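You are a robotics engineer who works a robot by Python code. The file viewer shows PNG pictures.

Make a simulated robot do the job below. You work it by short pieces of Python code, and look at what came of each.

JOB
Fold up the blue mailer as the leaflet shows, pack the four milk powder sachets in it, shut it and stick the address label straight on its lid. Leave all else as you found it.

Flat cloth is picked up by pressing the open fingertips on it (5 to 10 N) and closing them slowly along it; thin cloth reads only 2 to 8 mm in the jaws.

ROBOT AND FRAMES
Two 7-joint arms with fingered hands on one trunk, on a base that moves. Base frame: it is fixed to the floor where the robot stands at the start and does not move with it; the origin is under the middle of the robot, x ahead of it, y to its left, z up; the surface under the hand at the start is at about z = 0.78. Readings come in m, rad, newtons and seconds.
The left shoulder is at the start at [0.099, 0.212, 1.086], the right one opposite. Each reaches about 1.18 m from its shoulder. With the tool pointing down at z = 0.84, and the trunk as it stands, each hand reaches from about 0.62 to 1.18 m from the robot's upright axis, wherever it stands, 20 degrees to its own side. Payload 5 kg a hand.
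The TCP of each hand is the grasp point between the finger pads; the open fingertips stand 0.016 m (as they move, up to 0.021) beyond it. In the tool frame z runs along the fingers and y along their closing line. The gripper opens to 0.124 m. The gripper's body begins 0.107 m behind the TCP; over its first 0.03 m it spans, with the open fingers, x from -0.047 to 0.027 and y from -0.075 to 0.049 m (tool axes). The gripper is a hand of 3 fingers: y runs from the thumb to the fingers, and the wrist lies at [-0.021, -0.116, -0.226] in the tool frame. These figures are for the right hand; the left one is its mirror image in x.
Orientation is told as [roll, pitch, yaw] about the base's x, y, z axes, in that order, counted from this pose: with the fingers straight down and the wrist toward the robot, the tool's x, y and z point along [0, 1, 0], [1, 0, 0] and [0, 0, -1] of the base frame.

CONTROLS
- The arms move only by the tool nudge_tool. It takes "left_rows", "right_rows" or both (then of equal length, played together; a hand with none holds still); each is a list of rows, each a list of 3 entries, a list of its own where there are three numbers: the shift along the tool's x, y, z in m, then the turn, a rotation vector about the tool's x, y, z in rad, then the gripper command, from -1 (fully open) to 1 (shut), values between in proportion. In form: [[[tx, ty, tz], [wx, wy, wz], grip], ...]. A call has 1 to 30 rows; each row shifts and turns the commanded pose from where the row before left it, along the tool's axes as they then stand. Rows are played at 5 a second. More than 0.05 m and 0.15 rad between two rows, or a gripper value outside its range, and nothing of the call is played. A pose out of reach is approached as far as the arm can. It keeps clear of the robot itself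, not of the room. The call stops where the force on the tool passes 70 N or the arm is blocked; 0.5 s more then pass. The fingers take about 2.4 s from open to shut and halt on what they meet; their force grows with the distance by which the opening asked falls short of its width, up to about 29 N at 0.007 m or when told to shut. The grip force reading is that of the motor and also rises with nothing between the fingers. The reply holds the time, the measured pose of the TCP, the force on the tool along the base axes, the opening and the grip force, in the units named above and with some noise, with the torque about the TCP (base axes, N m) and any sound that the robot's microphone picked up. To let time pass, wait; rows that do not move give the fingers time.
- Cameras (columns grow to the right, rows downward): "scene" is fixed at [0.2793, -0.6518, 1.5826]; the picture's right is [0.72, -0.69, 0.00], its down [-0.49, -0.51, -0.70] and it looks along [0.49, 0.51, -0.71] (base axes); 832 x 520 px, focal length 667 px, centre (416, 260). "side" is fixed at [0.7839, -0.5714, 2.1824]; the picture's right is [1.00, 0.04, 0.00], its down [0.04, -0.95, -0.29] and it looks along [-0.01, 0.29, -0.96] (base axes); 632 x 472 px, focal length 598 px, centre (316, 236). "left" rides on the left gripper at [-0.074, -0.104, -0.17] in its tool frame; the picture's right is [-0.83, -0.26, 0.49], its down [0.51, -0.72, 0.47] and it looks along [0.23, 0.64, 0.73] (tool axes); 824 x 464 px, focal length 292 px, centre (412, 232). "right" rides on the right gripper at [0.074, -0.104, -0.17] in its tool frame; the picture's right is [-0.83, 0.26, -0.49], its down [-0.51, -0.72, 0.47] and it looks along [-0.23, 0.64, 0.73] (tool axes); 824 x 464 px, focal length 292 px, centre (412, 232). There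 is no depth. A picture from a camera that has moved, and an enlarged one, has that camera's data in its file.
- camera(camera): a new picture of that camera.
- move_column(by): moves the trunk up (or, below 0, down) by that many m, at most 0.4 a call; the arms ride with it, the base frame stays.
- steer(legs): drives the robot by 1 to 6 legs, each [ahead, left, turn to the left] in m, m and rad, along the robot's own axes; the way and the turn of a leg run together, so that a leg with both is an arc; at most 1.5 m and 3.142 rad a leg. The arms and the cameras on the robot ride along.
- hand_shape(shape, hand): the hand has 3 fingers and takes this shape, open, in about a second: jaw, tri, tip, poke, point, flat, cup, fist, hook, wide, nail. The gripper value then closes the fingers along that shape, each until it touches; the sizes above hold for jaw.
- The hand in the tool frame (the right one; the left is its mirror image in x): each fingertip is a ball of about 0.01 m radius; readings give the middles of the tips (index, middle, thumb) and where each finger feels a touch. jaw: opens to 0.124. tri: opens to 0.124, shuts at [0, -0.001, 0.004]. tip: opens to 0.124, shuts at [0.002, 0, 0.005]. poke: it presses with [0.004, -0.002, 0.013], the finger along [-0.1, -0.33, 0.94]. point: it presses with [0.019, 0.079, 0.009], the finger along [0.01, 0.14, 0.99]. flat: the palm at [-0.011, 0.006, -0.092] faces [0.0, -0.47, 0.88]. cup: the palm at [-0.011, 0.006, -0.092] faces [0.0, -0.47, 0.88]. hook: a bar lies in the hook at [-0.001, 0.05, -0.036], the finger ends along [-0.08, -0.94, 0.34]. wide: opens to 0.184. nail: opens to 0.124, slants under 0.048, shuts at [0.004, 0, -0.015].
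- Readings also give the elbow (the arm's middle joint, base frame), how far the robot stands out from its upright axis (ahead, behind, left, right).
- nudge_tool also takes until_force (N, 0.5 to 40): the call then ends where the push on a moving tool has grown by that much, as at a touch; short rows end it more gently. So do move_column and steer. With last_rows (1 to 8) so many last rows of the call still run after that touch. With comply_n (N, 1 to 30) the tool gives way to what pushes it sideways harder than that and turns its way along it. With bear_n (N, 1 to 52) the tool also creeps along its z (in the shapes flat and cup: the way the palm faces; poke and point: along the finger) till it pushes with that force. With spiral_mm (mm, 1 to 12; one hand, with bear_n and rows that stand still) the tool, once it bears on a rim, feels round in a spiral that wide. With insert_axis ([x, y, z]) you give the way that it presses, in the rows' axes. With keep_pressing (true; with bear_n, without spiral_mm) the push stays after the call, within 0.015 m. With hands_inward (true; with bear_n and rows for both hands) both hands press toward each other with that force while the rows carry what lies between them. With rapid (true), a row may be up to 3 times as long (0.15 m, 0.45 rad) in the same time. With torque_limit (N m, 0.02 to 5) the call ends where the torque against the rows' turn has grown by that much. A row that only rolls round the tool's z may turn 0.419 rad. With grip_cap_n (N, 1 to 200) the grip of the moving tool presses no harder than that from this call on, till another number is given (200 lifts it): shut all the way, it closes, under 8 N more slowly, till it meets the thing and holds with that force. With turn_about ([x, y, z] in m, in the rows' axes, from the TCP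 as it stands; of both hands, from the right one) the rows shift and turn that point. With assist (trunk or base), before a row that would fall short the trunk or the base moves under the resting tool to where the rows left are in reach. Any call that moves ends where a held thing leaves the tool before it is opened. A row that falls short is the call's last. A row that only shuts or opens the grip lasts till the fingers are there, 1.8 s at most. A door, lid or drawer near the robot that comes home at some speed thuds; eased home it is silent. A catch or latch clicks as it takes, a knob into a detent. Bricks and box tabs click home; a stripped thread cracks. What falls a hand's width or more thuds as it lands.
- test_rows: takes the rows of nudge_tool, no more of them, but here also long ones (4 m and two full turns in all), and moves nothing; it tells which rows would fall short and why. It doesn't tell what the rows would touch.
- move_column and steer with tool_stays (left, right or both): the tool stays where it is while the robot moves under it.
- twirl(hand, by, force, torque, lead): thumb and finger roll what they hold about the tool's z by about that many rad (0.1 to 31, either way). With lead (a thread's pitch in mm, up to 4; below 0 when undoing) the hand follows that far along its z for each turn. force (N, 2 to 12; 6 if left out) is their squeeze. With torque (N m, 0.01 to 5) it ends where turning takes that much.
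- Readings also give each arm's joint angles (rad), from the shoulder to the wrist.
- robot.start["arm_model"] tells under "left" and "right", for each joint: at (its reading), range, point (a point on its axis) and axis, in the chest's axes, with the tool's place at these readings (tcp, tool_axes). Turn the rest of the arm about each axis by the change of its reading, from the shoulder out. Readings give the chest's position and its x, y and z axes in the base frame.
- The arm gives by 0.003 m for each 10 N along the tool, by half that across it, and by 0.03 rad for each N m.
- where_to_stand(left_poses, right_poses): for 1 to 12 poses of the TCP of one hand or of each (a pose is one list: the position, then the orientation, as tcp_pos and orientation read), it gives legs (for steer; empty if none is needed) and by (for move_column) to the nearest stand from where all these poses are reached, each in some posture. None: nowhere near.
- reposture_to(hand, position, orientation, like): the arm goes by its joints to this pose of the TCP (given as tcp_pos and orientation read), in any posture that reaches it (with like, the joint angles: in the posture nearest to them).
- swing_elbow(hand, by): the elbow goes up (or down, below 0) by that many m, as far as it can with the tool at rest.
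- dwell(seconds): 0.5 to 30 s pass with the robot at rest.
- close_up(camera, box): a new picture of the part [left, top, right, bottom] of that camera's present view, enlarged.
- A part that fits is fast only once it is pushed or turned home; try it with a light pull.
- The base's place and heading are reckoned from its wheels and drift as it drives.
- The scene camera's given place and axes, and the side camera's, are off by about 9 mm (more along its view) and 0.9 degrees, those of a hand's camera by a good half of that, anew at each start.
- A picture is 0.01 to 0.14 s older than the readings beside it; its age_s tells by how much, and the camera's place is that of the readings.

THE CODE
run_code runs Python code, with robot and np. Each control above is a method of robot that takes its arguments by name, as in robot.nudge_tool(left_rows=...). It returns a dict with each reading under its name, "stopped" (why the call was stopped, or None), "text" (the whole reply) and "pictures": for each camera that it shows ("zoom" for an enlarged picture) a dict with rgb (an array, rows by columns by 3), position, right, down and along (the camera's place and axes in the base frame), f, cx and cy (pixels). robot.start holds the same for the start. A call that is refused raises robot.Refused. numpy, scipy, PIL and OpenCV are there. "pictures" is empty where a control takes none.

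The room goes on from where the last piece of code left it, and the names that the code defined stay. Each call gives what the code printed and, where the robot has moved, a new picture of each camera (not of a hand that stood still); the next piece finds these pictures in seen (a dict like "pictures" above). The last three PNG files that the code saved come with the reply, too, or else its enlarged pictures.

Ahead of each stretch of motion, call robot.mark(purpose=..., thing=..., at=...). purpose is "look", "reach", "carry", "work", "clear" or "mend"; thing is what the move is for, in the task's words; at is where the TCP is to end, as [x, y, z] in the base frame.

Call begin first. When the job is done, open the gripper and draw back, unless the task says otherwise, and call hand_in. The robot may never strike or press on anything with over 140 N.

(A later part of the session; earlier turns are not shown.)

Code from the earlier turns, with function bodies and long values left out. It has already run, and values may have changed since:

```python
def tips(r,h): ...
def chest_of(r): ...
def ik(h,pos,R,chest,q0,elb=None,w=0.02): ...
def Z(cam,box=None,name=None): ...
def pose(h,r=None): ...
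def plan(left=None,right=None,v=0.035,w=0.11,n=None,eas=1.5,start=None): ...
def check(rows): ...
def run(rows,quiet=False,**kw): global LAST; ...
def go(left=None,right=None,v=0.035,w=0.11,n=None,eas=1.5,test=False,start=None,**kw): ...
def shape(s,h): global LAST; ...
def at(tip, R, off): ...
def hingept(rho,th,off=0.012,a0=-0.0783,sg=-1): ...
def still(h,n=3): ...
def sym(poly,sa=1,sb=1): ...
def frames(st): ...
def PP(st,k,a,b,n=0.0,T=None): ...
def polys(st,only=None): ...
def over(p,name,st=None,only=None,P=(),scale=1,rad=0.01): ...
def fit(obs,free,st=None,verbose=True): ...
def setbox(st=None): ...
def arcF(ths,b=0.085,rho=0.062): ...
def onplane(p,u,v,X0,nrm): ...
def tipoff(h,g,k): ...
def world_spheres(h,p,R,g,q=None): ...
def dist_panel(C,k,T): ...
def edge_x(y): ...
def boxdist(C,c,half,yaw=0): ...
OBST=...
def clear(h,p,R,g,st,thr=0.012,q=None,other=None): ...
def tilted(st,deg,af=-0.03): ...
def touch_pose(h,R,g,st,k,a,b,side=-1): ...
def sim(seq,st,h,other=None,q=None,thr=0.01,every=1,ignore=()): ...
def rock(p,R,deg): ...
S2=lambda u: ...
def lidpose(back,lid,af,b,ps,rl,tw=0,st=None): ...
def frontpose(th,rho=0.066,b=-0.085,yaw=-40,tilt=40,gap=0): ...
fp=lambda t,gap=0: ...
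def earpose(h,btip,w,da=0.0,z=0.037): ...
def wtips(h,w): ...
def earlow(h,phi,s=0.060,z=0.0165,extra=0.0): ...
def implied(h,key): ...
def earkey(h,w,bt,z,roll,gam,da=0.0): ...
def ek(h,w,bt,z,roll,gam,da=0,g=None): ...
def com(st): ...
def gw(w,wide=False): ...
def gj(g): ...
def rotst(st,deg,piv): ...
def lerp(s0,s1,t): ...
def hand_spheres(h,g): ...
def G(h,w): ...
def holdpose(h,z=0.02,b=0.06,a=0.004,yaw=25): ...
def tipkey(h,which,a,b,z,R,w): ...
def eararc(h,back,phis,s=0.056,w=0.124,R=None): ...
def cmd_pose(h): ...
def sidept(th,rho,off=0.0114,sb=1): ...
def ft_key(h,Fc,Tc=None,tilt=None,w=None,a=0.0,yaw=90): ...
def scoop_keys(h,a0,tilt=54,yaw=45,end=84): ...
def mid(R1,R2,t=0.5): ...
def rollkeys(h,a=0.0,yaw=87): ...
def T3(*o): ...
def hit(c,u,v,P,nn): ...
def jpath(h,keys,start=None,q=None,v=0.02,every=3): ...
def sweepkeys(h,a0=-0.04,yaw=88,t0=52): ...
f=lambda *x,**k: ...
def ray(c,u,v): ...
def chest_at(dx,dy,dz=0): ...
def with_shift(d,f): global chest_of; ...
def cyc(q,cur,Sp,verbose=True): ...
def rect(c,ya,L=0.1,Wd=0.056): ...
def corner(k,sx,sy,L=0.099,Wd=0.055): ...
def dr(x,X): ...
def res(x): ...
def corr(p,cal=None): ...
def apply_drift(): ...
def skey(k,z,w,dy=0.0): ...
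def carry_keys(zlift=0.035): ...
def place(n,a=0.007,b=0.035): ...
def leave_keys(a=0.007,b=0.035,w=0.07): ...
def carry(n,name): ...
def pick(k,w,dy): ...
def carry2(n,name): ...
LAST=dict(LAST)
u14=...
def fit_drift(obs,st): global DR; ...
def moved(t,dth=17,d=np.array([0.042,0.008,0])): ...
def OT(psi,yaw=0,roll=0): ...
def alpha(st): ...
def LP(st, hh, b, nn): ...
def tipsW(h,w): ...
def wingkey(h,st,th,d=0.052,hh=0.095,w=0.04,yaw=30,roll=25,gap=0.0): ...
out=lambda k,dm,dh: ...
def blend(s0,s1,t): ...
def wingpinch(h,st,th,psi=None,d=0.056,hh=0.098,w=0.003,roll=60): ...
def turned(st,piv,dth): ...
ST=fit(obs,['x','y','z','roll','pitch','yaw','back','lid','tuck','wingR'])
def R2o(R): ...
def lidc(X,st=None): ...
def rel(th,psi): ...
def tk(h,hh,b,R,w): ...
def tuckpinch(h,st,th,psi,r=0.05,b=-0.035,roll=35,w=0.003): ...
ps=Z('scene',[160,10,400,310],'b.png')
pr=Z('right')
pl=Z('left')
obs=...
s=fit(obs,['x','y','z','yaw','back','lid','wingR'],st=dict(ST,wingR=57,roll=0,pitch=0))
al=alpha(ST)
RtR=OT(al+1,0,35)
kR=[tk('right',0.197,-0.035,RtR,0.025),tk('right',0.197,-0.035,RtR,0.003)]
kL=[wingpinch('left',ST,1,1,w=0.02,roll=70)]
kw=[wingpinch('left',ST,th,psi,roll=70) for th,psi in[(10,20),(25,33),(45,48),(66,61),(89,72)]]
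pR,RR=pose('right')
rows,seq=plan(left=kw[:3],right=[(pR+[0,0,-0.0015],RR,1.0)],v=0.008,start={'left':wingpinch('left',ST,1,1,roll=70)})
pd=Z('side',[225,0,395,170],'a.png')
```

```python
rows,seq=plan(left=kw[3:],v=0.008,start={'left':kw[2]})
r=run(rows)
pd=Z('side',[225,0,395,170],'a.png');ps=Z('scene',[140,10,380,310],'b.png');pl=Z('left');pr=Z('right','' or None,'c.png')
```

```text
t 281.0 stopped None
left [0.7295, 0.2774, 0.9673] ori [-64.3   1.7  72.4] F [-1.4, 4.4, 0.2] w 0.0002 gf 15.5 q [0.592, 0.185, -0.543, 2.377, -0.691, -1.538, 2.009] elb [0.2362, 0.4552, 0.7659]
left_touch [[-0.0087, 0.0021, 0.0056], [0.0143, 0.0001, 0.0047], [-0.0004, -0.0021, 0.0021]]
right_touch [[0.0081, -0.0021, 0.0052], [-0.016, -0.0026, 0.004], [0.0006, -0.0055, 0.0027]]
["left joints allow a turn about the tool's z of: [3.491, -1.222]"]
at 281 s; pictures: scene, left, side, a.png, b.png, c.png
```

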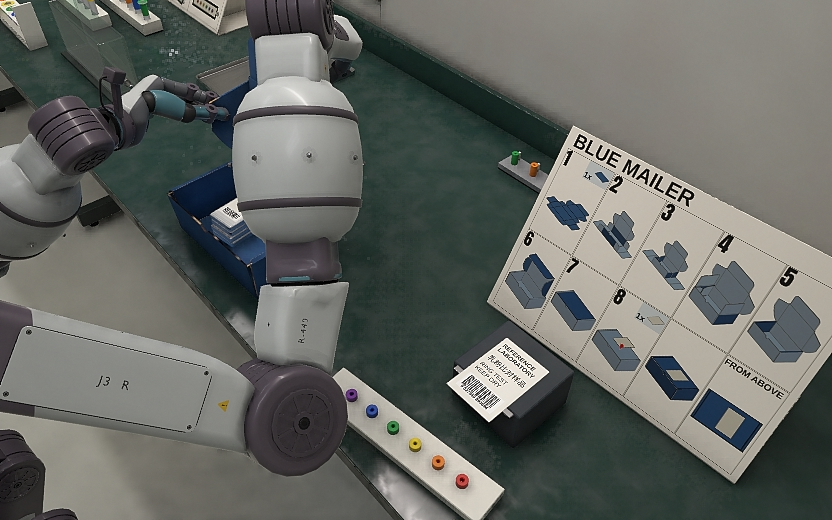

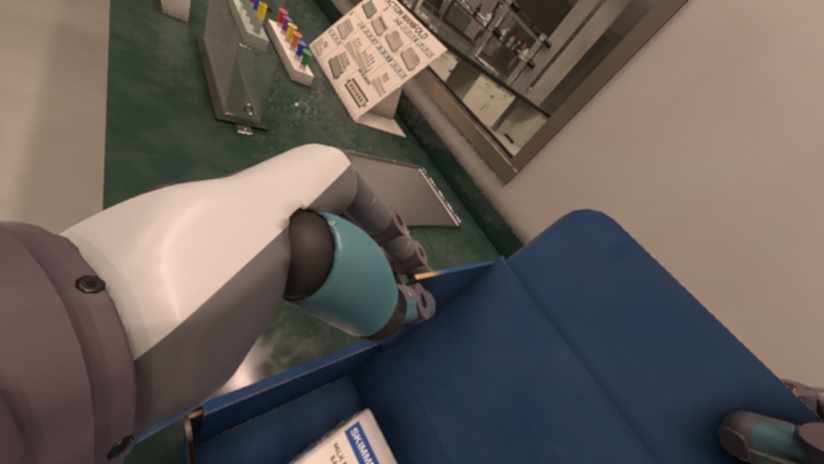

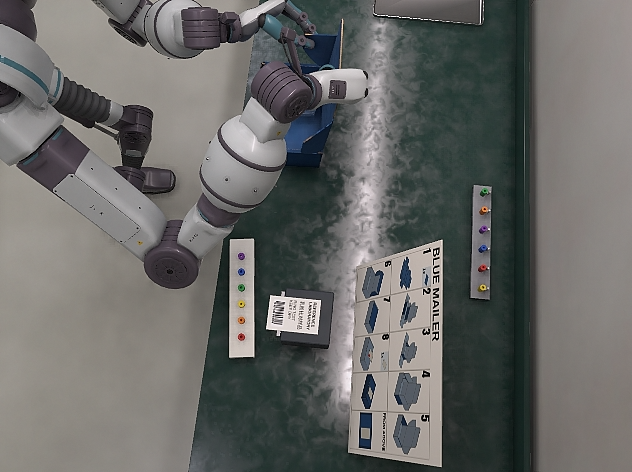

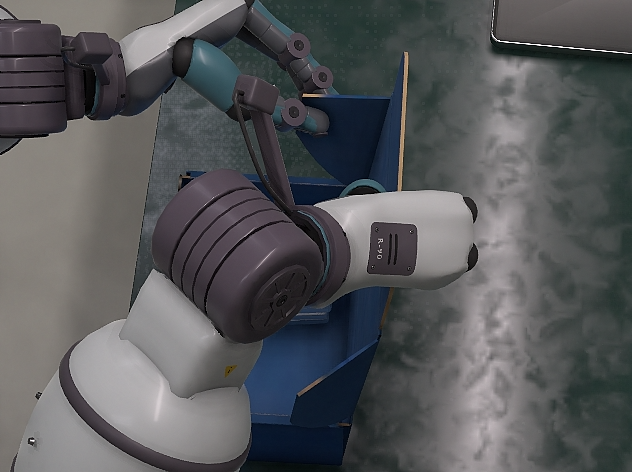

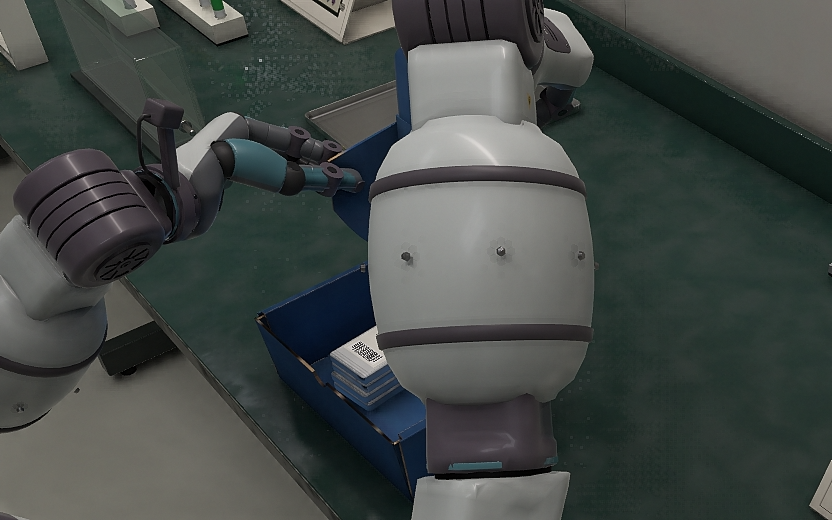

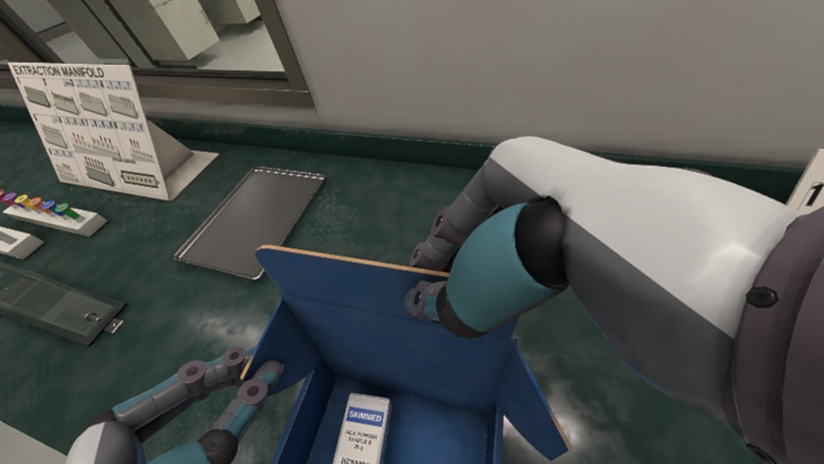

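```python
kb=[wingpinch('left',ST,th,psi,roll=70) for th,psi in[(74,67),(58,58)]]
rows,seq=plan(left=kb,v=0.01,start={'left':kw[-1]})
rows['left']+=still('left',2)
r=run(rows);print(LAST['right_ft_force'])
pd=Z('side',[225,0,395,170],'a.png');ps=Z('scene',[140,10,380,310],'b.png');pl=Z('left');pr=Z('right')
over(pr,'c.png',st=dict(ST,wingL=58),scale=1.4)
```

```text
t 282.5 stopped None
left [0.739, 0.3039, 0.9658] ori [-64.7   3.   57.5] F [-2.4, 1.7, -0.3] w 0.0002 gf 16.7 q [0.567, 0.384, -0.396, 2.419, -0.281, -1.344, 1.963] elb [0.2195, 0.5522, 0.7845]
left_mean force [-0.71, 0.82, 0.49]
left_touch [[-0.009, 0.001, 0.0048], [0.0164, 0.0016, 0.0037], [-0.0009, -0.0024, 0.0039]]
right_mean force [0.46, -2.15, 2.58]
right_touch [[0.0077, -0.0019, 0.0042], [-0.0162, -0.0027, 0.004], [0.0003, -0.0052, 0.0029]]
["left joints allow a turn about the tool's z of: [5.76, -1.047]"]
[1.0, -2.9, 2.2]
at 283 s; pictures: scene, left, side, a.png, b.png, c.png
```

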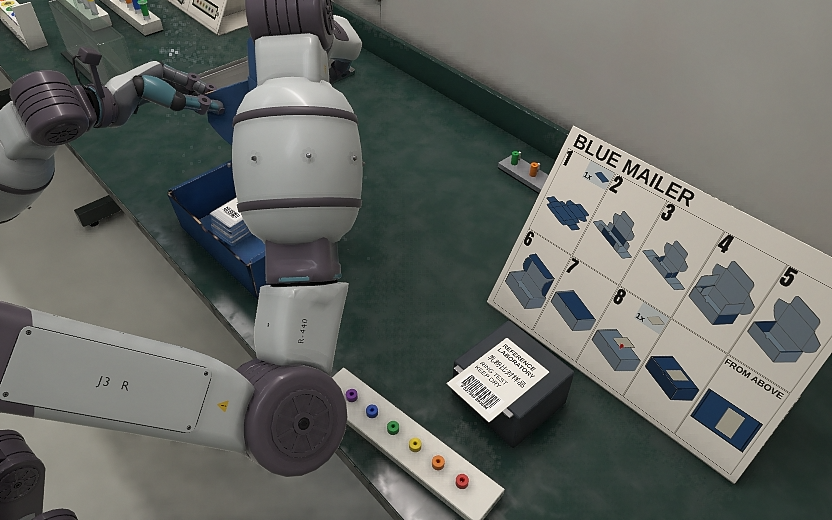

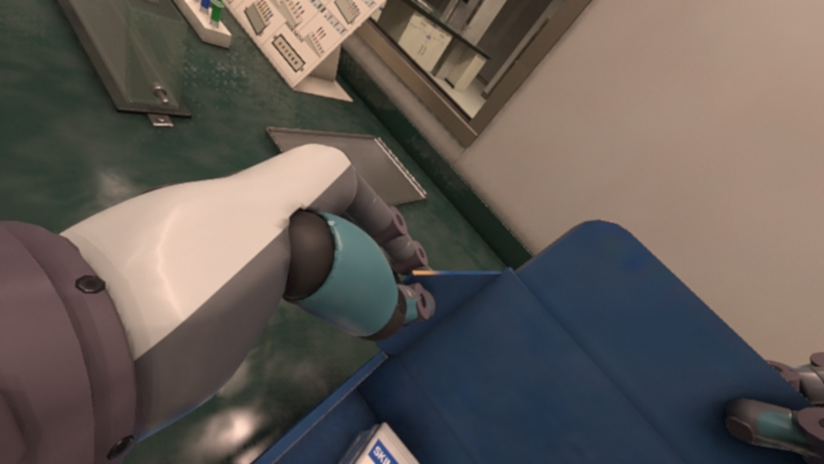

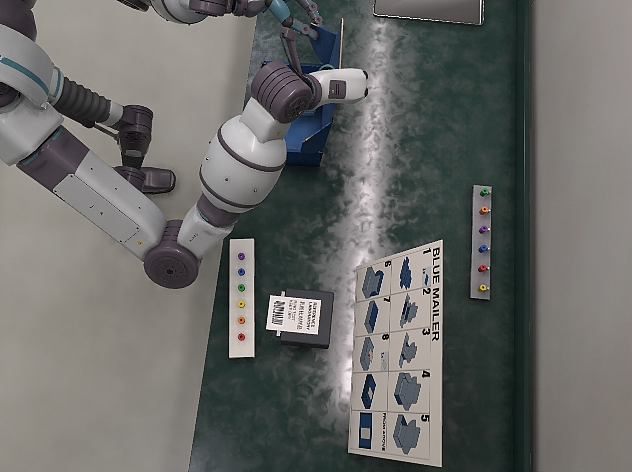

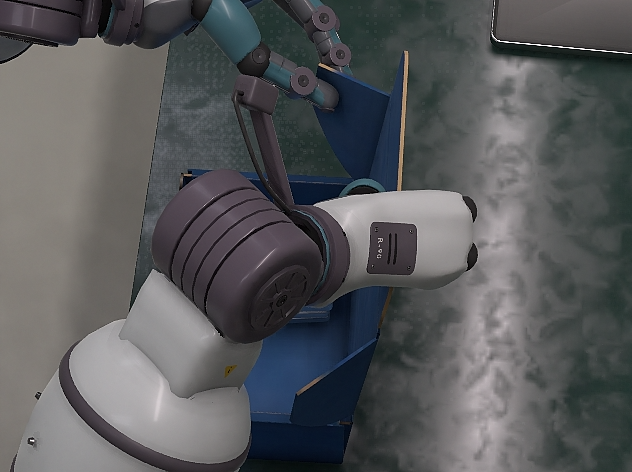

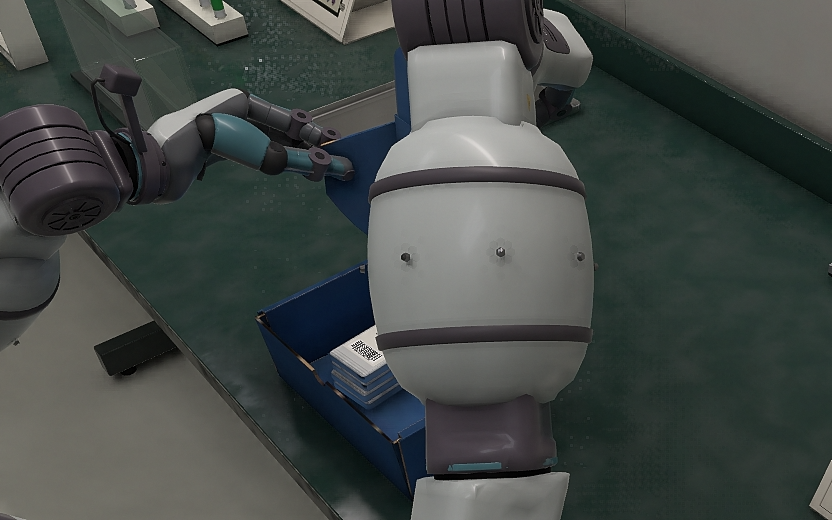

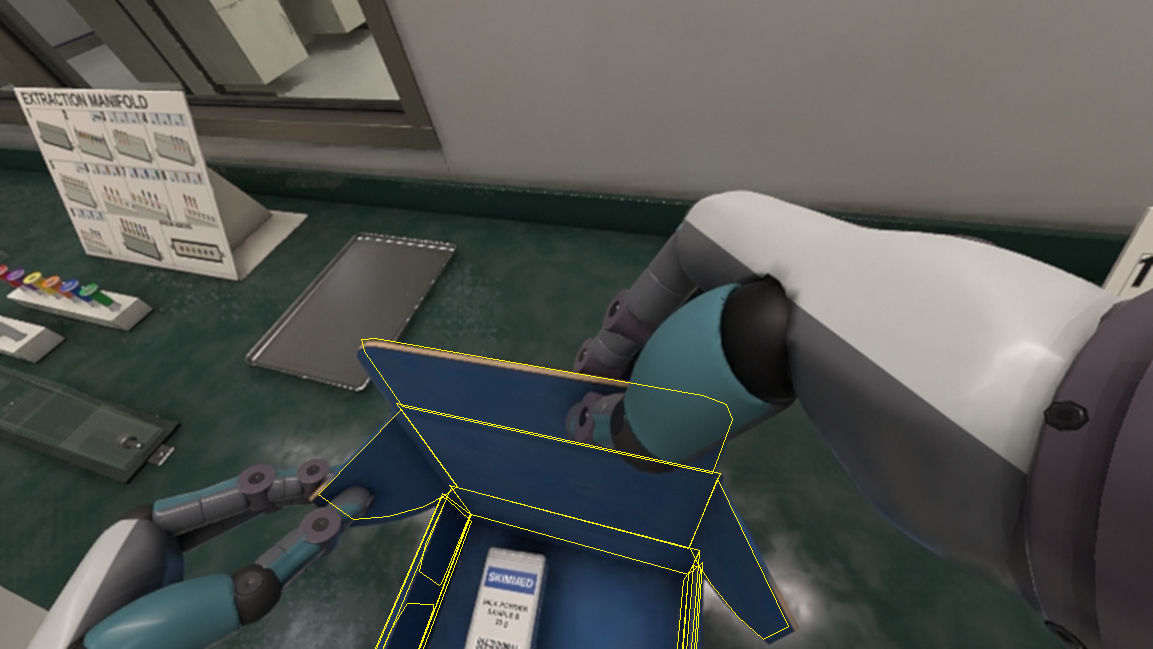

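```python
obs=[(pd,183,174,'front',(-0.158,0.118,0)),(pd,297,394,'wingR',(0.2756,-0.1815,0)),(pd,378,336,'lid',(0.306,-0.107,0)),(pd,318,64,'wingL',(0.2756,0.1815,0)),(pd,392,95,'lid',(0.306,0.107,0)),
(ps,324,145,'wingL',(0.2756,0.1815,0)),(ps,397,443,'front',(-0.158,-0.118,0)),(ps,258,317,'front',(-0.158,0.118,0)),
(pr,311*u14,499*u14,'wingL',(0.2756,0.1815,0)),(pr,797*u14,629*u14,'wingR',(0.2756,-0.1815,0)),(pl,412,272,'wingL',(0.2756,0.1815,0)),(pl,512,271,'lid',(0.306,0.107,0))]
s=fit(obs,['x','y','z','yaw','back','lid','wingR','wingL'],st=dict(ST,wingL=58));print(alpha(s))
ST.update(s);setbox(ST)
for h in('left','right'): print(h,[lidc(t,s) for t in tips(LAST,h)])
p0,R00=cmd_pose('right')
c0=lidc(pose('right')[0]+pose('right')[1]@[0,0,0.004]);print(c0)
r_t=0.05
def tp(th,psi,dz=0.0):
    k=tuckpinch('right',ST,th,psi,r=r_t,b=c0[1]);k0=tuckpinch('right',ST,0,1,r=r_t,b=c0[1])
    return (p0+k[0]-k0[0]+[0,0,dz],k[1]@k0[1].T@R00,1.0)
prof=[(10,18,0),(25,34,0),(45,50,0),(68,64,0),(92,76,0)]
kt=[tp(*x) for x in prof]
rows,seq=plan(right=kt,v=0.008,start={'right':(p0,R00,1.0)})
print(len(rows['right']))
q=sim(seq,lambda t:dict(ST,tuck=92*t),'right',ignore=('tuck',),thr=0.02)
check(rows)
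```

```text
{'x': 0.6911, 'y': 0.1602, 'z': 0.7816, 'yaw': 0.4, 'back': 86.9, 'lid': -3.8, 'wingR': 53.9, 'wingL': 53.5}
res mm [0.9 0.7 3.2 1.2 1.3 3.9 1.2 0.6 2.  0.7 1.4 2.3]
-6.86468409489224
left [array([0.1058, 0.1464, 0.0355]), array([0.0815, 0.1515, 0.0424]), array([0.0979, 0.1332, 0.048 ])]
right [array([ 0.2015, -0.0289, -0.0072]), array([ 0.1886, -0.0493, -0.0081]), array([ 0.1985, -0.0357,  0.0088])]
[ 0.1977 -0.0359 -0.0031]
15
right end q [ 0.46  0.43 -0.31  2.24 -0.03 -0.12  0.69] elbow [ 0.19 -0.23  0.79]
15 rows: every row is in reach
right fingertips at the last pose, as now bent (base frame): [[0.743, 0.133, 1.018], [0.756, 0.113, 1.014], [0.74, 0.126, 1.002]]
at 283 s; pictures: scene, side
```

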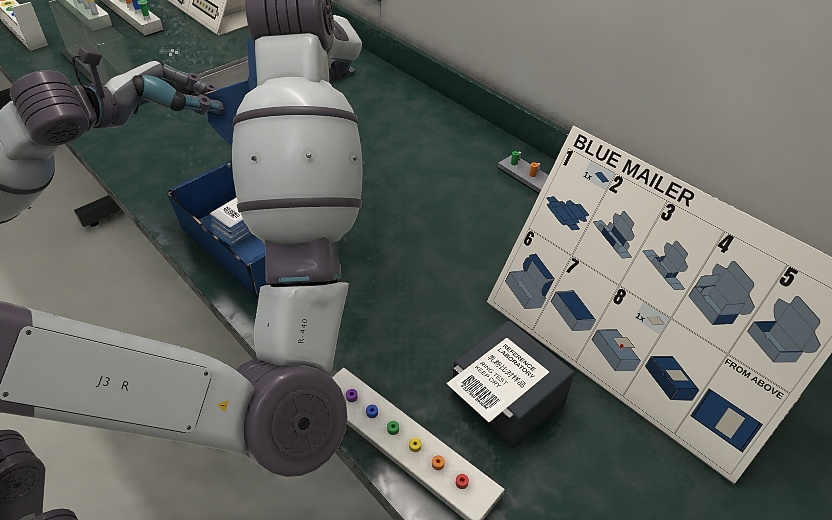

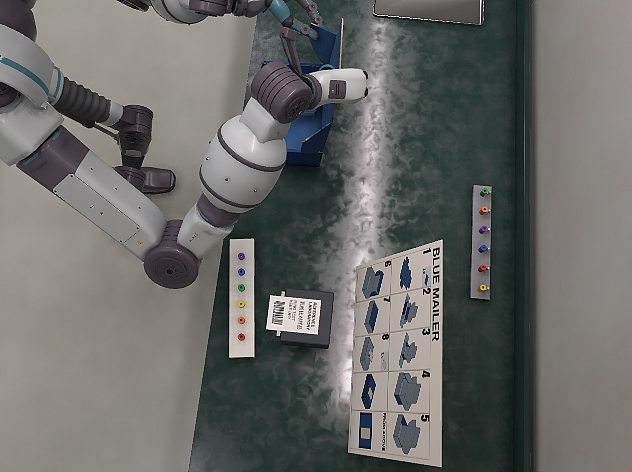

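```python
robot.mark(purpose='work',thing='tuck flap of the lid',at=[float(x) for x in kt[-1][0]])
rows,seq=plan(right=kt[:3],v=0.008,start={'right':(p0,R00,1.0)})
r=run(rows);print(LAST['left_ft_force'])
ps=Z('scene',[140,10,380,310],'b.png');pl=Z('left',None,'c.png')
```

```text
t 284.9 stopped None
right [0.7593, 0.1226, 1.0556] ori [ 36.3 -44.   -1.1] F [-0.1, -2.0, 9.4] w 0.0 gf 29.0 q [0.744, 0.55, -0.361, 2.356, 0.265, -0.801, 0.855] elb [0.2997, -0.2763, 0.8415]
left_touch [[-0.0087, 0.0006, 0.0052], [0.0161, 0.0011, 0.0041], [0.0005, -0.0021, 0.0036]]
right_touch [[0.0113, 0.0004, 0.0051], [-0.0169, -0.0023, 0.0032], [0.0015, -0.0043, 0.0042]]
["right joints allow a turn about the tool's z of: [1.571, -0.873]"]
[-0.4, 1.3, -4.9]
at 285 s; pictures: scene, right, side, b.png, c.png
```

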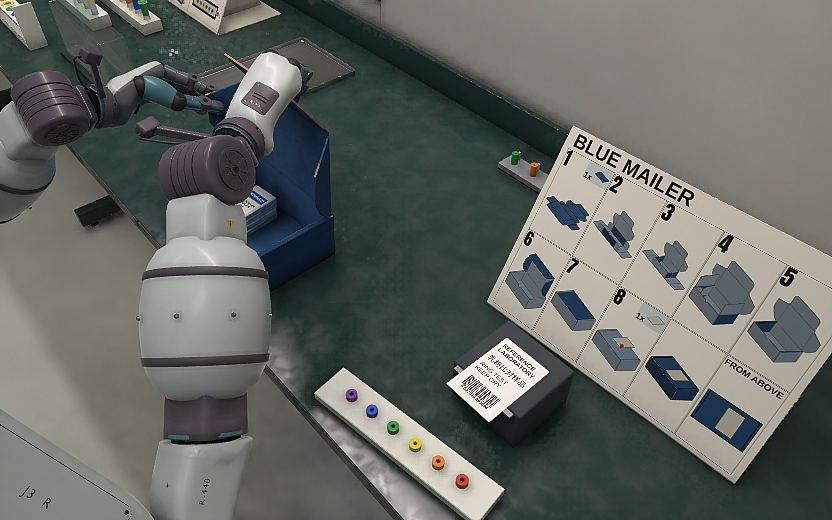

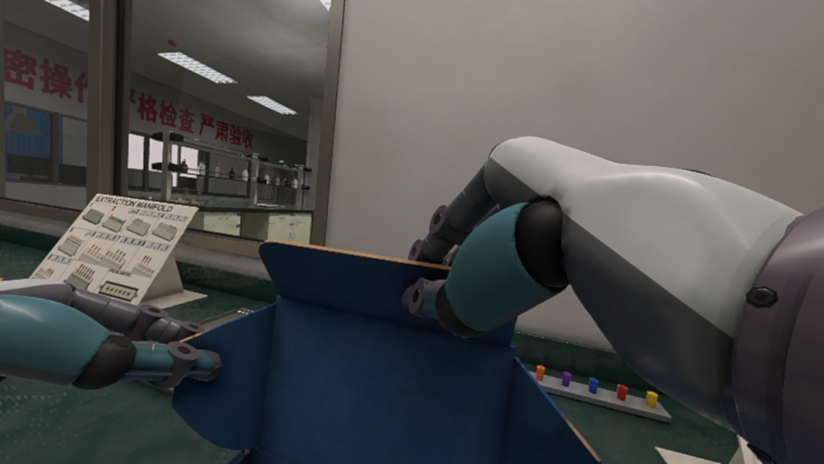

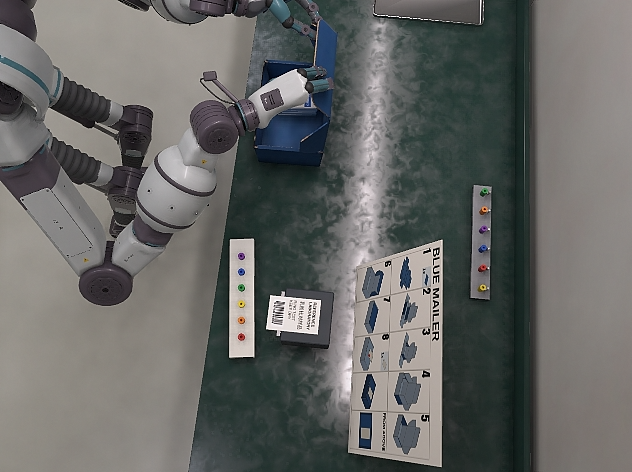

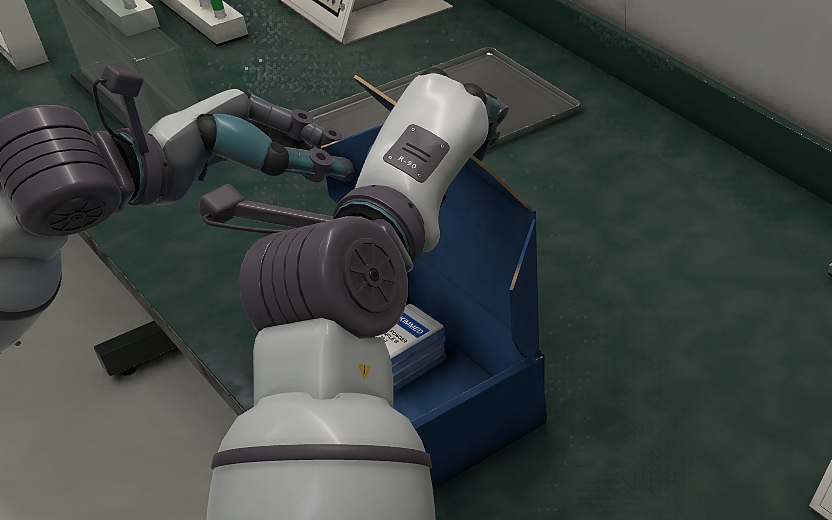

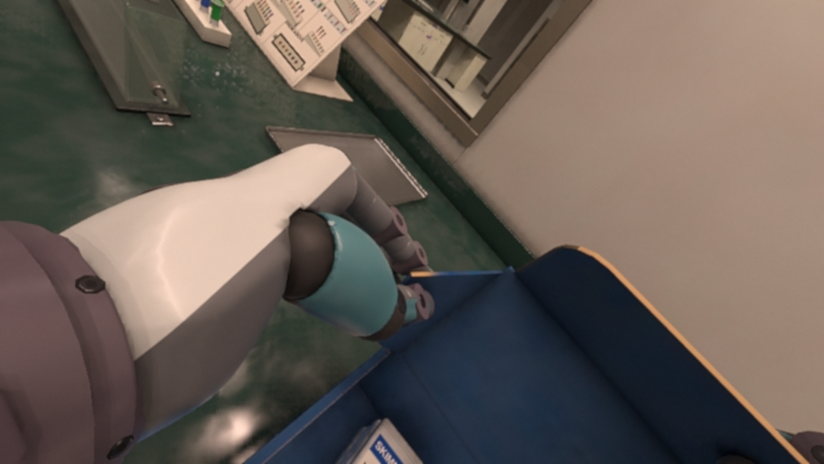

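```python
rows,seq=plan(right=kt[3:],v=0.008,start={'right':kt[2]})
r=run(rows);print(LAST['left_ft_force'])
ps=Z('scene',[140,10,380,310],'b.png');pl=Z('left',None,'c.png');pd=Z('side',[225,0,395,170],'a.png');pr=Z('right')
```

```text
t 286.8 stopped None
right [0.7422, 0.1251, 1.0189] ori [ 38.  -70.8  -2.5] F [-0.3, 0.7, 10.8] w 0.0 gf 29.2 q [0.469, 0.433, -0.305, 2.239, -0.042, -0.113, 0.696] elb [0.1885, -0.2299, 0.7938]
left_touch [[-0.0092, 0.0009, 0.005], [0.0171, 0.0014, 0.0044], [0.0003, -0.0018, 0.0037]]
right_touch [[0.0056, -0.002, 0.0059], [-0.0154, 0.0006, 0.007], [-0.0001, -0.0048, 0.0022]]
["right joints allow a turn about the tool's z of: [2.618, -4.538]"]
[0.7, 0.2, -1.3]
at 287 s; pictures: scene, right, side, b.png, c.png, a.png
```

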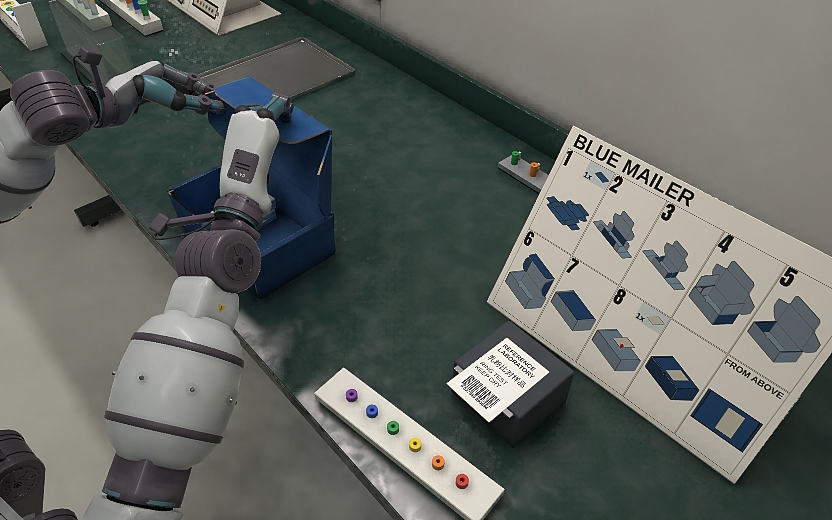

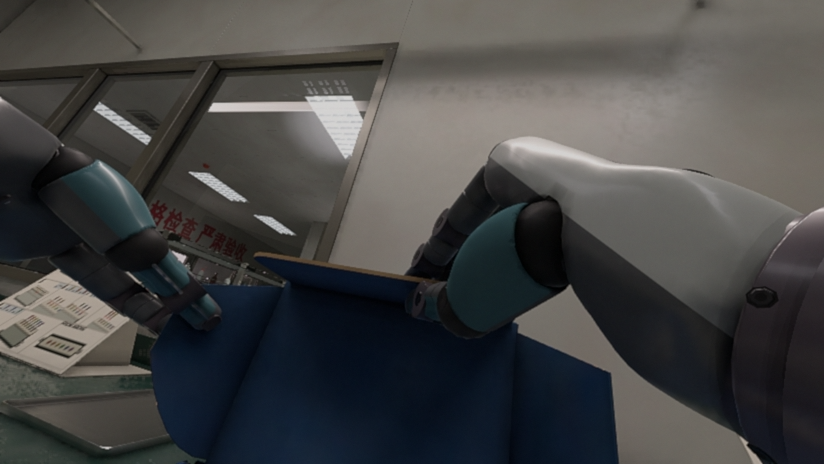

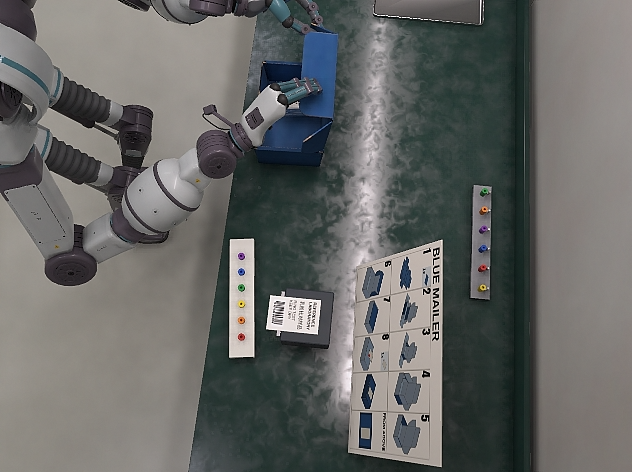

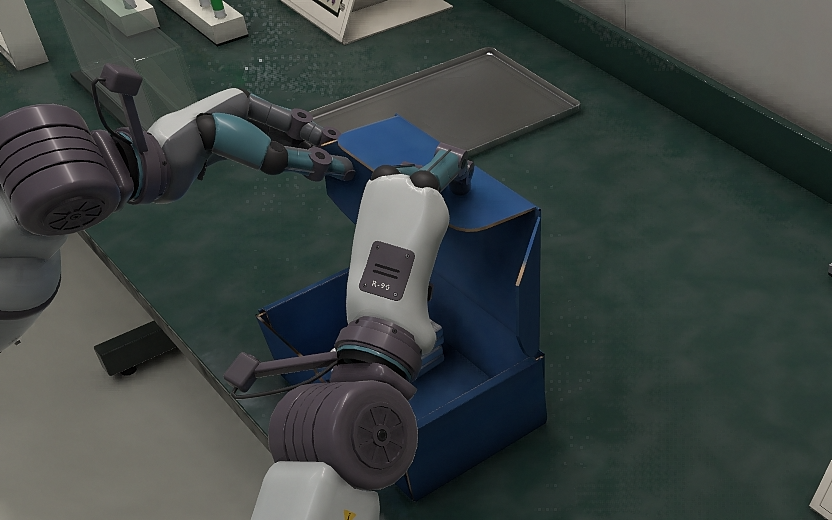

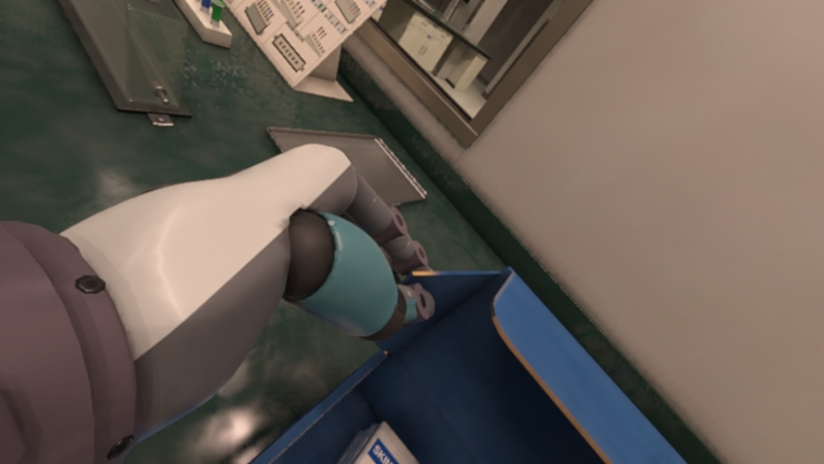

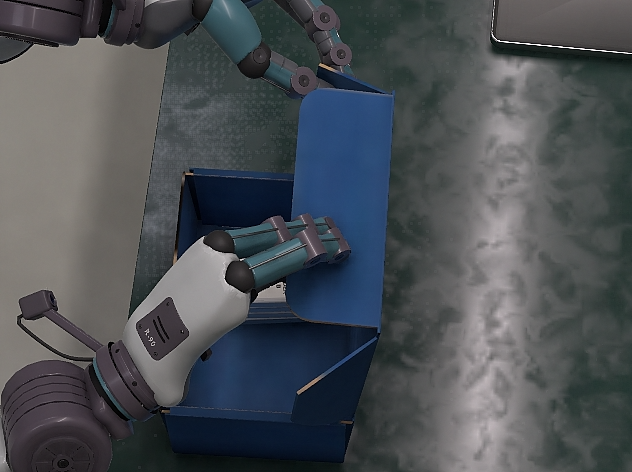

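```python
print([k for k in LAST if 'torque' in k]); print(LAST.get('right_ft_torque'),LAST['right_ft_force'])
obs=[(pd,183,174,'front',(-0.158,0.118,0)),(pd,297,394,'wingR',(0.2756,-0.1815,0)),(pd,379,332,'lid',(0.306,-0.107,0)),(pd,318,64,'wingL',(0.2756,0.1815,0)),(pd,393,94,'lid',(0.306,0.107,0)),(pd,345,462,'base',(0.0795,-0.1195,-0.001)),(pd,174,452,'base',(-0.0795,-0.1195,-0.001)),
(ps,324,145,'wingL',(0.2756,0.1815,0)),(ps,258,317,'front',(-0.158,0.118,0)),(ps,547,423,'base',(0.0795,-0.1195,-0.001)),(ps,414,500,'base',(-0.0795,-0.1195,-0.001)),(ps,538,209,'lid',(0.306,-0.107,0)),(ps,517,286,'wingR',(0.2756,-0.1815,0)),(ps,398,116,'lid',(0.306,0.107,0)),
(pr,611,373,'wingR',(0.2756,-0.1815,0)),(pl,412,272,'wingL',(0.2756,0.1815,0)),(pl,510,269,'lid',(0.306,0.107,0)),(pl,494,318,'tuck',(0.378,0.1,0)),(pr,254,256,'tuck',(0.378,0.1,0)),(ps,338,139,'tuck',(0.378,0.1,0))]
s=fit(obs,['x','y','z','yaw','back','lid','wingR','wingL','tuck','front'],st=dict(ST,tuck=88));print(alpha(s))
over(pd,'a.png',st=s);over(ps,'b.png',st=s);over(pl,'c.png',st=s)
C=LP(s,0.147,-0.035,0);P=pose('right')[0];F=np.array(LAST['right_ft_force']);print(C,P,np.cross(P-C,F))
```

```text
['left_wrist_torque', 'right_wrist_torque']
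None [-0.3, 0.7, 10.8]
{'x': 0.6917, 'y': 0.1615, 'z': 0.7814, 'yaw': -0.1, 'back': 85.0, 'lid': -1.3, 'wingR': 52.9, 'wingL': 54.0, 'tuck': 89.6, 'front': 86.0}
res mm [1.5 1.  0.6 3.6 1.7 2.1 1.6 1.4 1.6 3.3 2.5 2.  1.  2.2 2.2 2.  4.6 2.1 3.7 2.5]
-6.232665907835482
[0.7928 0.1263 1.0079] [0.7422 0.1251 1.0189] [-0.0204  0.5434 -0.0358]
at 287 s; pictures: a.png, b.png, c.png
```

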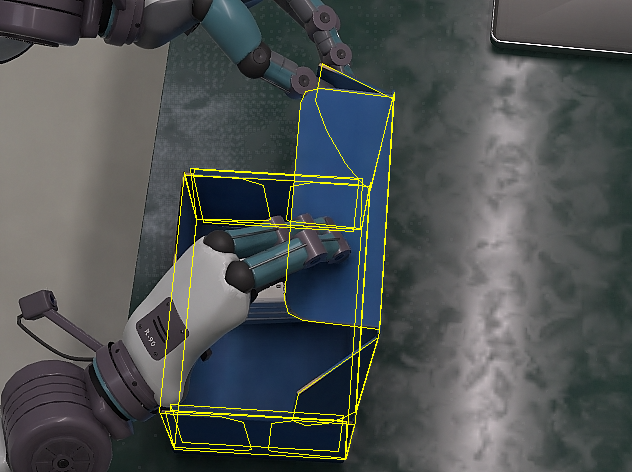

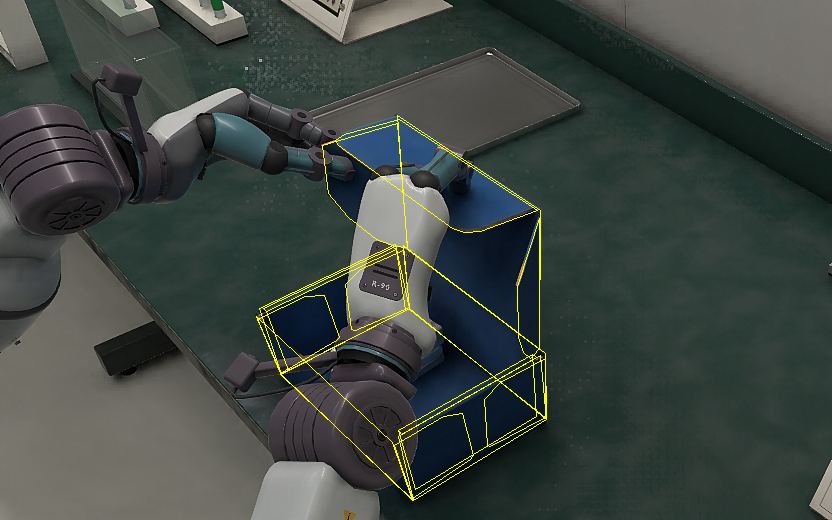

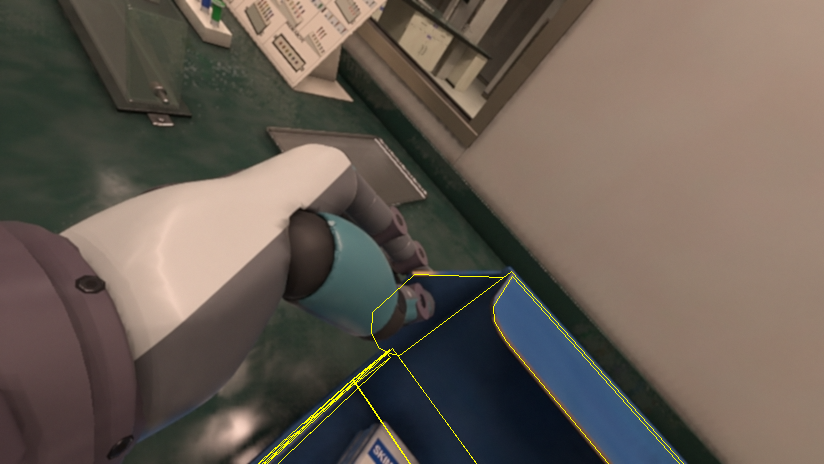

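```python
print(LAST['right_wrist_torque'],LAST['left_wrist_torque'])
ST.update(s);setbox(ST)
print(OBST.keys())
print(LAST['right_fingertips'],LAST['left_fingertips'])
```

```text
[0.03, -0.29, -0.03] [0.0, 0.03, 0.01]
dict_keys(['table', 'tray', 'rack', 'dispenser', 'case', 'leaflet'])
[[0.0073, 0.0041, 0.0044], [-0.0157, 0.0082, 0.0049], [-0.0006, -0.0124, 0.003]] [[-0.0089, 0.0067, 0.0046], [0.0163, 0.008, 0.0045], [0.0, -0.0092, 0.0026]]
at 287 s; pictures: none, as the robot has not moved
```

```python
def corner(h,st,th,d=0.042,ht=0.108,yaw=45,roll=20,psi=None,gap=0.0,back=0.001):
    sb=1 if h=='left' else -1;t=np.radians(th);r=0.0114+gap
    Tc=LP(st,ht,sb*(0.109+d*np.cos(t)+r*np.sin(t)),d*np.sin(t)-r*np.cos(t))
    R=OT(alpha(st) if psi is None else psi,-sb*yaw,-sb*roll)
    best=None
    for w in np.arange(0.005,0.15,0.0005):
        tp_=tipsW(h,w);p=Tc-R@tp_[2];n=max(lidc(p+R@tp_[i],st)[2] for i in(0,1))
        if n<=-0.0114-back: best=(p,R,G(h,w));break
    return best
S0=dict(ST,tuck=57)
def thaxis(h,k):
    C,r,N=world_spheres(h,*k);c=C[N=='thbT'];v=c[-1]-c[0];return v/np.linalg.norm(v)
for yaw,roll in[(35,25),(45,20),(45,10),(55,15),(35,15)]:
    print('---',yaw,roll)
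    for al_ in(-6,25,52):
        s_=dict(S0,wingL=95,wingR=95,back=88,lid=al_+2)
        kr=corner('right',s_,95,yaw=yaw,roll=roll);kl=corner('left',s_,95,yaw=yaw,roll=roll)
        q,e,er,P=ik('right',kr[0],kr[1],chest_of(LAST),np.array([1.0,0.5,-0.4,2.0,0.5,-1.2,1.0]))
        c=clear('right',*kr,s_,0.015,q,world_spheres('left',*kl))
        print(al_,'w',round((1-kr[2])/2*0.184,3),[lidc(kr[0]+kr[1]@t,s_).round(3).tolist() for t in tipsW('right',(1-kr[2])/2*0.184)[:2]],'ang',round(np.degrees(np.arccos(thaxis('right',kr)[1]))),np.round(q,2),round(e,3),c)
```

```text
--- 35 25
-6 w 0.055 [[0.128, -0.071, -0.013], [0.119, -0.089, -0.028]] ang 68 [ 1.05  0.63 -0.34  2.    1.19 -1.34  0.28] 0.0 {'thbT-wingR': 0, 'idxT-lid': 3, 'idx-lid': 5, 'idx-tuck': 5, 'idxT-tuck': 7, 'thb-wingR': 8}
25 w 0.055 [[0.128, -0.071, -0.013], [0.119, -0.089, -0.028]] ang 68 [ 0.86  1.04 -0.57  2.31  0.77 -0.58  0.43] 0.0 {'thbT-wingR': 0, 'idxT-lid': 3, 'idx-lid': 5, 'idx-tuck': 5, 'idxT-tuck': 7, 'thb-wingR': 8}
52 w 0.055 [[0.128, -0.071, -0.013], [0.119, -0.089, -0.028]] ang 68 [ 0.39  0.92 -0.38  2.34 -0.   -0.16  0.53] 0.0 {'thbT-wingR': 0, 'idxT-lid': 3, 'idx-lid': 5, 'idx-tuck': 5, 'idxT-tuck': 7, 'thb-wingR': 8}
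--- 45 20
-6 w 0.068 [[0.13, -0.052, -0.013], [0.124, -0.068, -0.031]] ang 74 [ 1.1   0.6  -0.36  1.96  1.24 -1.4   0.09] 0.0 {'thbT-wingR': 0, 'idx-lid': 2, 'idxT-lid': 3, 'idx-tuck': 3, 'idxT-tuck': 5, 'thb-wingR': 6, 'thb-tuck': 10}
25 w 0.068 [[0.13, -0.052, -0.013], [0.124, -0.068, -0.031]] ang 74 [ 0.94  1.01 -0.61  2.31  0.88 -0.67  0.18] 0.0 {'thbT-wingR': 0, 'idx-lid': 2, 'idxT-lid': 3, 'idx-tuck': 3, 'idxT-tuck': 5, 'thb-wingR': 6, 'thb-tuck': 10}
52 w 0.068 [[0.13, -0.052, -0.013], [0.124, -0.068, -0.031]] ang 74 [ 0.52  1.   -0.52  2.37 -0.06 -0.25  0.48] 0.0 {'thbT-wingR': 0, 'idx-lid': 2, 'idxT-lid': 3, 'idx-tuck': 3, 'idxT-tuck': 5, 'thb-wingR': 6, 'thb-tuck': 10}
--- 45 10
-6 w 0.068 [[0.119, -0.049, -0.013], [0.115, -0.066, -0.031]] ang 84 [ 1.19  0.61 -0.47  1.96  1.15 -1.5   0.12] 0.0 {'thb-tuck': -2, 'thbT-wingR': 0, 'idx-lid': 2, 'idx-tuck': 2, 'thb-wingR': 2, 'idxT-lid': 3, 'idxT-tuck': 7}
25 w 0.068 [[0.119, -0.049, -0.013], [0.115, -0.066, -0.031]] ang 84 [ 0.99  0.93 -0.63  2.35  0.71 -0.93  0.24] 0.0 {'thb-tuck': -2, 'thbT-wingR': 0, 'idx-lid': 2, 'idx-tuck': 2, 'thb-wingR': 2, 'idxT-lid': 3, 'idxT-tuck': 7}
52 w 0.068 [[0.119, -0.049, -0.013], [0.115, -0.066, -0.031]] ang 84 [ 0.58  0.95 -0.6   2.43 -0.17 -0.51  0.47] 0.0 {'thb-tuck': -2, 'thbT-wingR': 0, 'idx-lid': 2, 'idx-tuck': 2, 'thb-wingR': 2, 'idxT-lid': 3, 'idxT-tuck': 7}
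--- 55 15
-6 w 0.09 [[0.132, -0.025, -0.013], [0.127, -0.038, -0.034]] ang 83 [ 1.16  0.55 -0.4   1.91  1.27 -1.48 -0.08] 0.0 {'thb-tuck': -1, 'idx-lid': 0, 'idx-tuck': 0, 'thbT-wingR': 0, 'idxT-lid': 2, 'idxT-tuck': 2, 'thb-wingR': 2}
25 w 0.09 [[0.132, -0.025, -0.013], [0.127, -0.038, -0.034]] ang 83 [ 1.    0.93 -0.61  2.3   0.96 -0.82 -0.04] 0.0 {'thb-tuck': -1, 'idx-lid': 0, 'idx-tuck': 0, 'thbT-wingR': 0, 'idxT-lid': 2, 'idxT-tuck': 2, 'thb-wingR': 2}
52 w 0.09 [[0.132, -0.025, -0.013], [0.127, -0.038, -0.034]] ang 83 [ 0.72  1.06 -0.73  2.4  -0.04 -0.37  0.37] 0.0 {'thb-tuck': -1, 'idx-lid': 0, 'idx-tuck': 0, 'thbT-wingR': 0, 'idxT-lid': 2, 'idxT-tuck': 2, 'thb-wingR': 2}
--- 35 15
-6 w 0.055 [[0.12, -0.068, -0.013], [0.114, -0.087, -0.028]] ang 78 [ 1.14  0.64 -0.44  2.    1.11 -1.45  0.3 ] 0.0 {'thbT-wingR': 0, 'idxT-lid': 3, 'idx-lid': 5, 'idx-tuck': 5, 'thb-wingR': 5, 'thb-tuck': 6, 'idxT-tuck': 8}
25 w 0.055 [[0.12, -0.068, -0.013], [0.114, -0.087, -0.028]] ang 78 [ 0.89  0.95 -0.56  2.36  0.63 -0.86  0.44] 0.0 {'thbT-wingR': 0, 'idxT-lid': 3, 'idx-lid': 5, 'idx-tuck': 5, 'thb-wingR': 5, 'thb-tuck': 6, 'idxT-tuck': 8}
52 w 0.055 [[0.12, -0.068, -0.013], [0.114, -0.087, -0.028]] ang 78 [ 0.41  0.86 -0.43  2.41 -0.15 -0.4   0.53] 0.0 {'thbT-wingR': 0, 'idxT-lid': 3, 'idx-lid': 5, 'idx-tuck': 5, 'thb-wingR': 5, 'thb-tuck': 6, 'idxT-tuck': 8}
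at 287 s; pictures: none, as the robot has not moved
```

```python
S0=dict(ST,tuck=57);al=alpha(ST);up=frames(ST)['lid'][0][:,0]
def cg(h,st,th,**k): return corner(h,st,th,yaw=35,roll=25,**k)
preR=cg('right',S0,54,d=0.05,gap=0.010,back=0.014);preL=cg('left',S0,55,d=0.05,gap=0.010,back=0.014)
print((1-preR[2])/2*0.184,[lidc(preR[0]+preR[1]@t) for t in tipsW('right',(1-preR[2])/2*0.184)])
e1=tp(76,68);e2=tp(60,59)
side=tuckpinch('right',S0,57,45,r=0.056,b=-0.135,roll=38,w=0.04)
kR=[(e2[0],e2[1],G('right',0.035)),side,(preR[0]+up*0.055+[0,-0.012,0],mid(side[1],preR[1],0.75),G('right',0.065)),preR]
pL,RL=pose('left')
kL=[(pL,RL,G('left',0.03)),(pL+up*0.048+[0,0.012,0],mid(RL,preL[1],0.12),G('left',0.035)),(preL[0]+up*0.06+[0,0.014,0],mid(RL,preL[1],0.75),G('left',0.06)),preL]
rows,seq=plan(left=kL,right=kR,v=0.025,start={'right':e2})
print(len(rows['left']))
qr=sim(seq,S0,'right');ql=sim(seq,S0,'left')
jpath('right',kR,start=e2);jpath('left',kL)
```

```text
0.052499999999999956 [array([ 0.1275, -0.1114, -0.0255]), array([ 0.1182, -0.129 , -0.0407]), array([ 0.108 , -0.1557,  0.0279])]
19
right 0 [0.752 0.124 1.039]  {'midT-tuck': 1, 'idxT-tuck': 1, 'thbT-tuck': 6}
right 1 [0.752 0.124 1.039]  {'idxT-tuck': 9, 'midT-tuck': 10}
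right 18 [0.792 0.023 0.981]  {'thbT-wingR': 9}
right end q [ 1.2   0.89 -0.6   1.93  1.4  -1.08  0.26] elbow [ 0.39 -0.4   1.01]
left 0 [0.738 0.304 0.966]  {'midT-wingL': 3, 'idxT-wingL': 3, 'thbT-wingL': 7}
left 17 [0.794 0.3   0.989]  {'thbT-wingL': 10}
left 18 [0.793 0.298 0.981]  {'thbT-wingL': 9}
left end q [ 1.23  0.82 -0.62  1.92  1.35 -1.11  0.29] elbow [0.4  0.72 1.  ]
0 [ 0.06  -0.037  0.259] [ 0.62  0.51 -0.34  2.34  0.15 -0.59  0.78] [ 0.25 -0.26  0.82] 0.0 0.0
3 [ 0.059 -0.061  0.26 ] [ 0.64  0.59 -0.31  2.35  0.26 -0.64  0.82] [ 0.26 -0.3   0.84] 0.0 0.0
6 [ 0.056 -0.134  0.266] [ 0.63  0.82 -0.21  2.34  0.54 -0.64  0.89] [ 0.25 -0.38  0.91] 0.0 0.0
9 [ 0.083 -0.147  0.263] [ 0.93  0.99 -0.39  2.19  1.04 -0.73  0.64] [ 0.31 -0.43  1.  ] 0.0 0.0
12 [ 0.107 -0.149  0.25 ] [ 1.17  0.93 -0.52  1.99  1.36 -1.01  0.35] [ 0.38 -0.41  1.02] 0.0 0.0
15 [ 0.101 -0.138  0.201] [ 1.2   0.88 -0.59  1.93  1.39 -1.09  0.26] [ 0.39 -0.4   1.01] 0.0 0.0
max step 0.48
0 [0.046 0.143 0.186] [ 0.57  0.38 -0.39  2.42 -0.28 -1.35  1.96] [0.22 0.55 0.79] 0.0 0.0
3 [0.05  0.153 0.224] [ 0.65  0.49 -0.35  2.45 -0.07 -1.35  1.87] [0.25 0.6  0.81] 0.0 0.0
6 [0.064 0.155 0.246] [ 0.75  0.67 -0.32  2.4   0.27 -1.21  1.68] [0.28 0.67 0.87] 0.0 0.0
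9 [0.087 0.154 0.256] [ 0.9   0.82 -0.37  2.28  0.62 -1.05  1.39] [0.32 0.72 0.94] 0.0 0.0
12 [0.105 0.152 0.26 ] [ 1.07  0.88 -0.47  2.13  0.98 -0.98  0.98] [0.35 0.74 0.98] 0.0 0.0
15 [0.106 0.147 0.246] [ 1.19  0.86 -0.55  2.    1.25 -1.04  0.56] [0.38 0.74 1.  ] 0.0 0.0
18 [0.101 0.137 0.201] [ 1.23  0.82 -0.62  1.92  1.35 -1.11  0.29] [0.4  0.72 1.  ] 0.0 0.0
max step 0.14
at 287 s; pictures: none, as the robot has not moved
```

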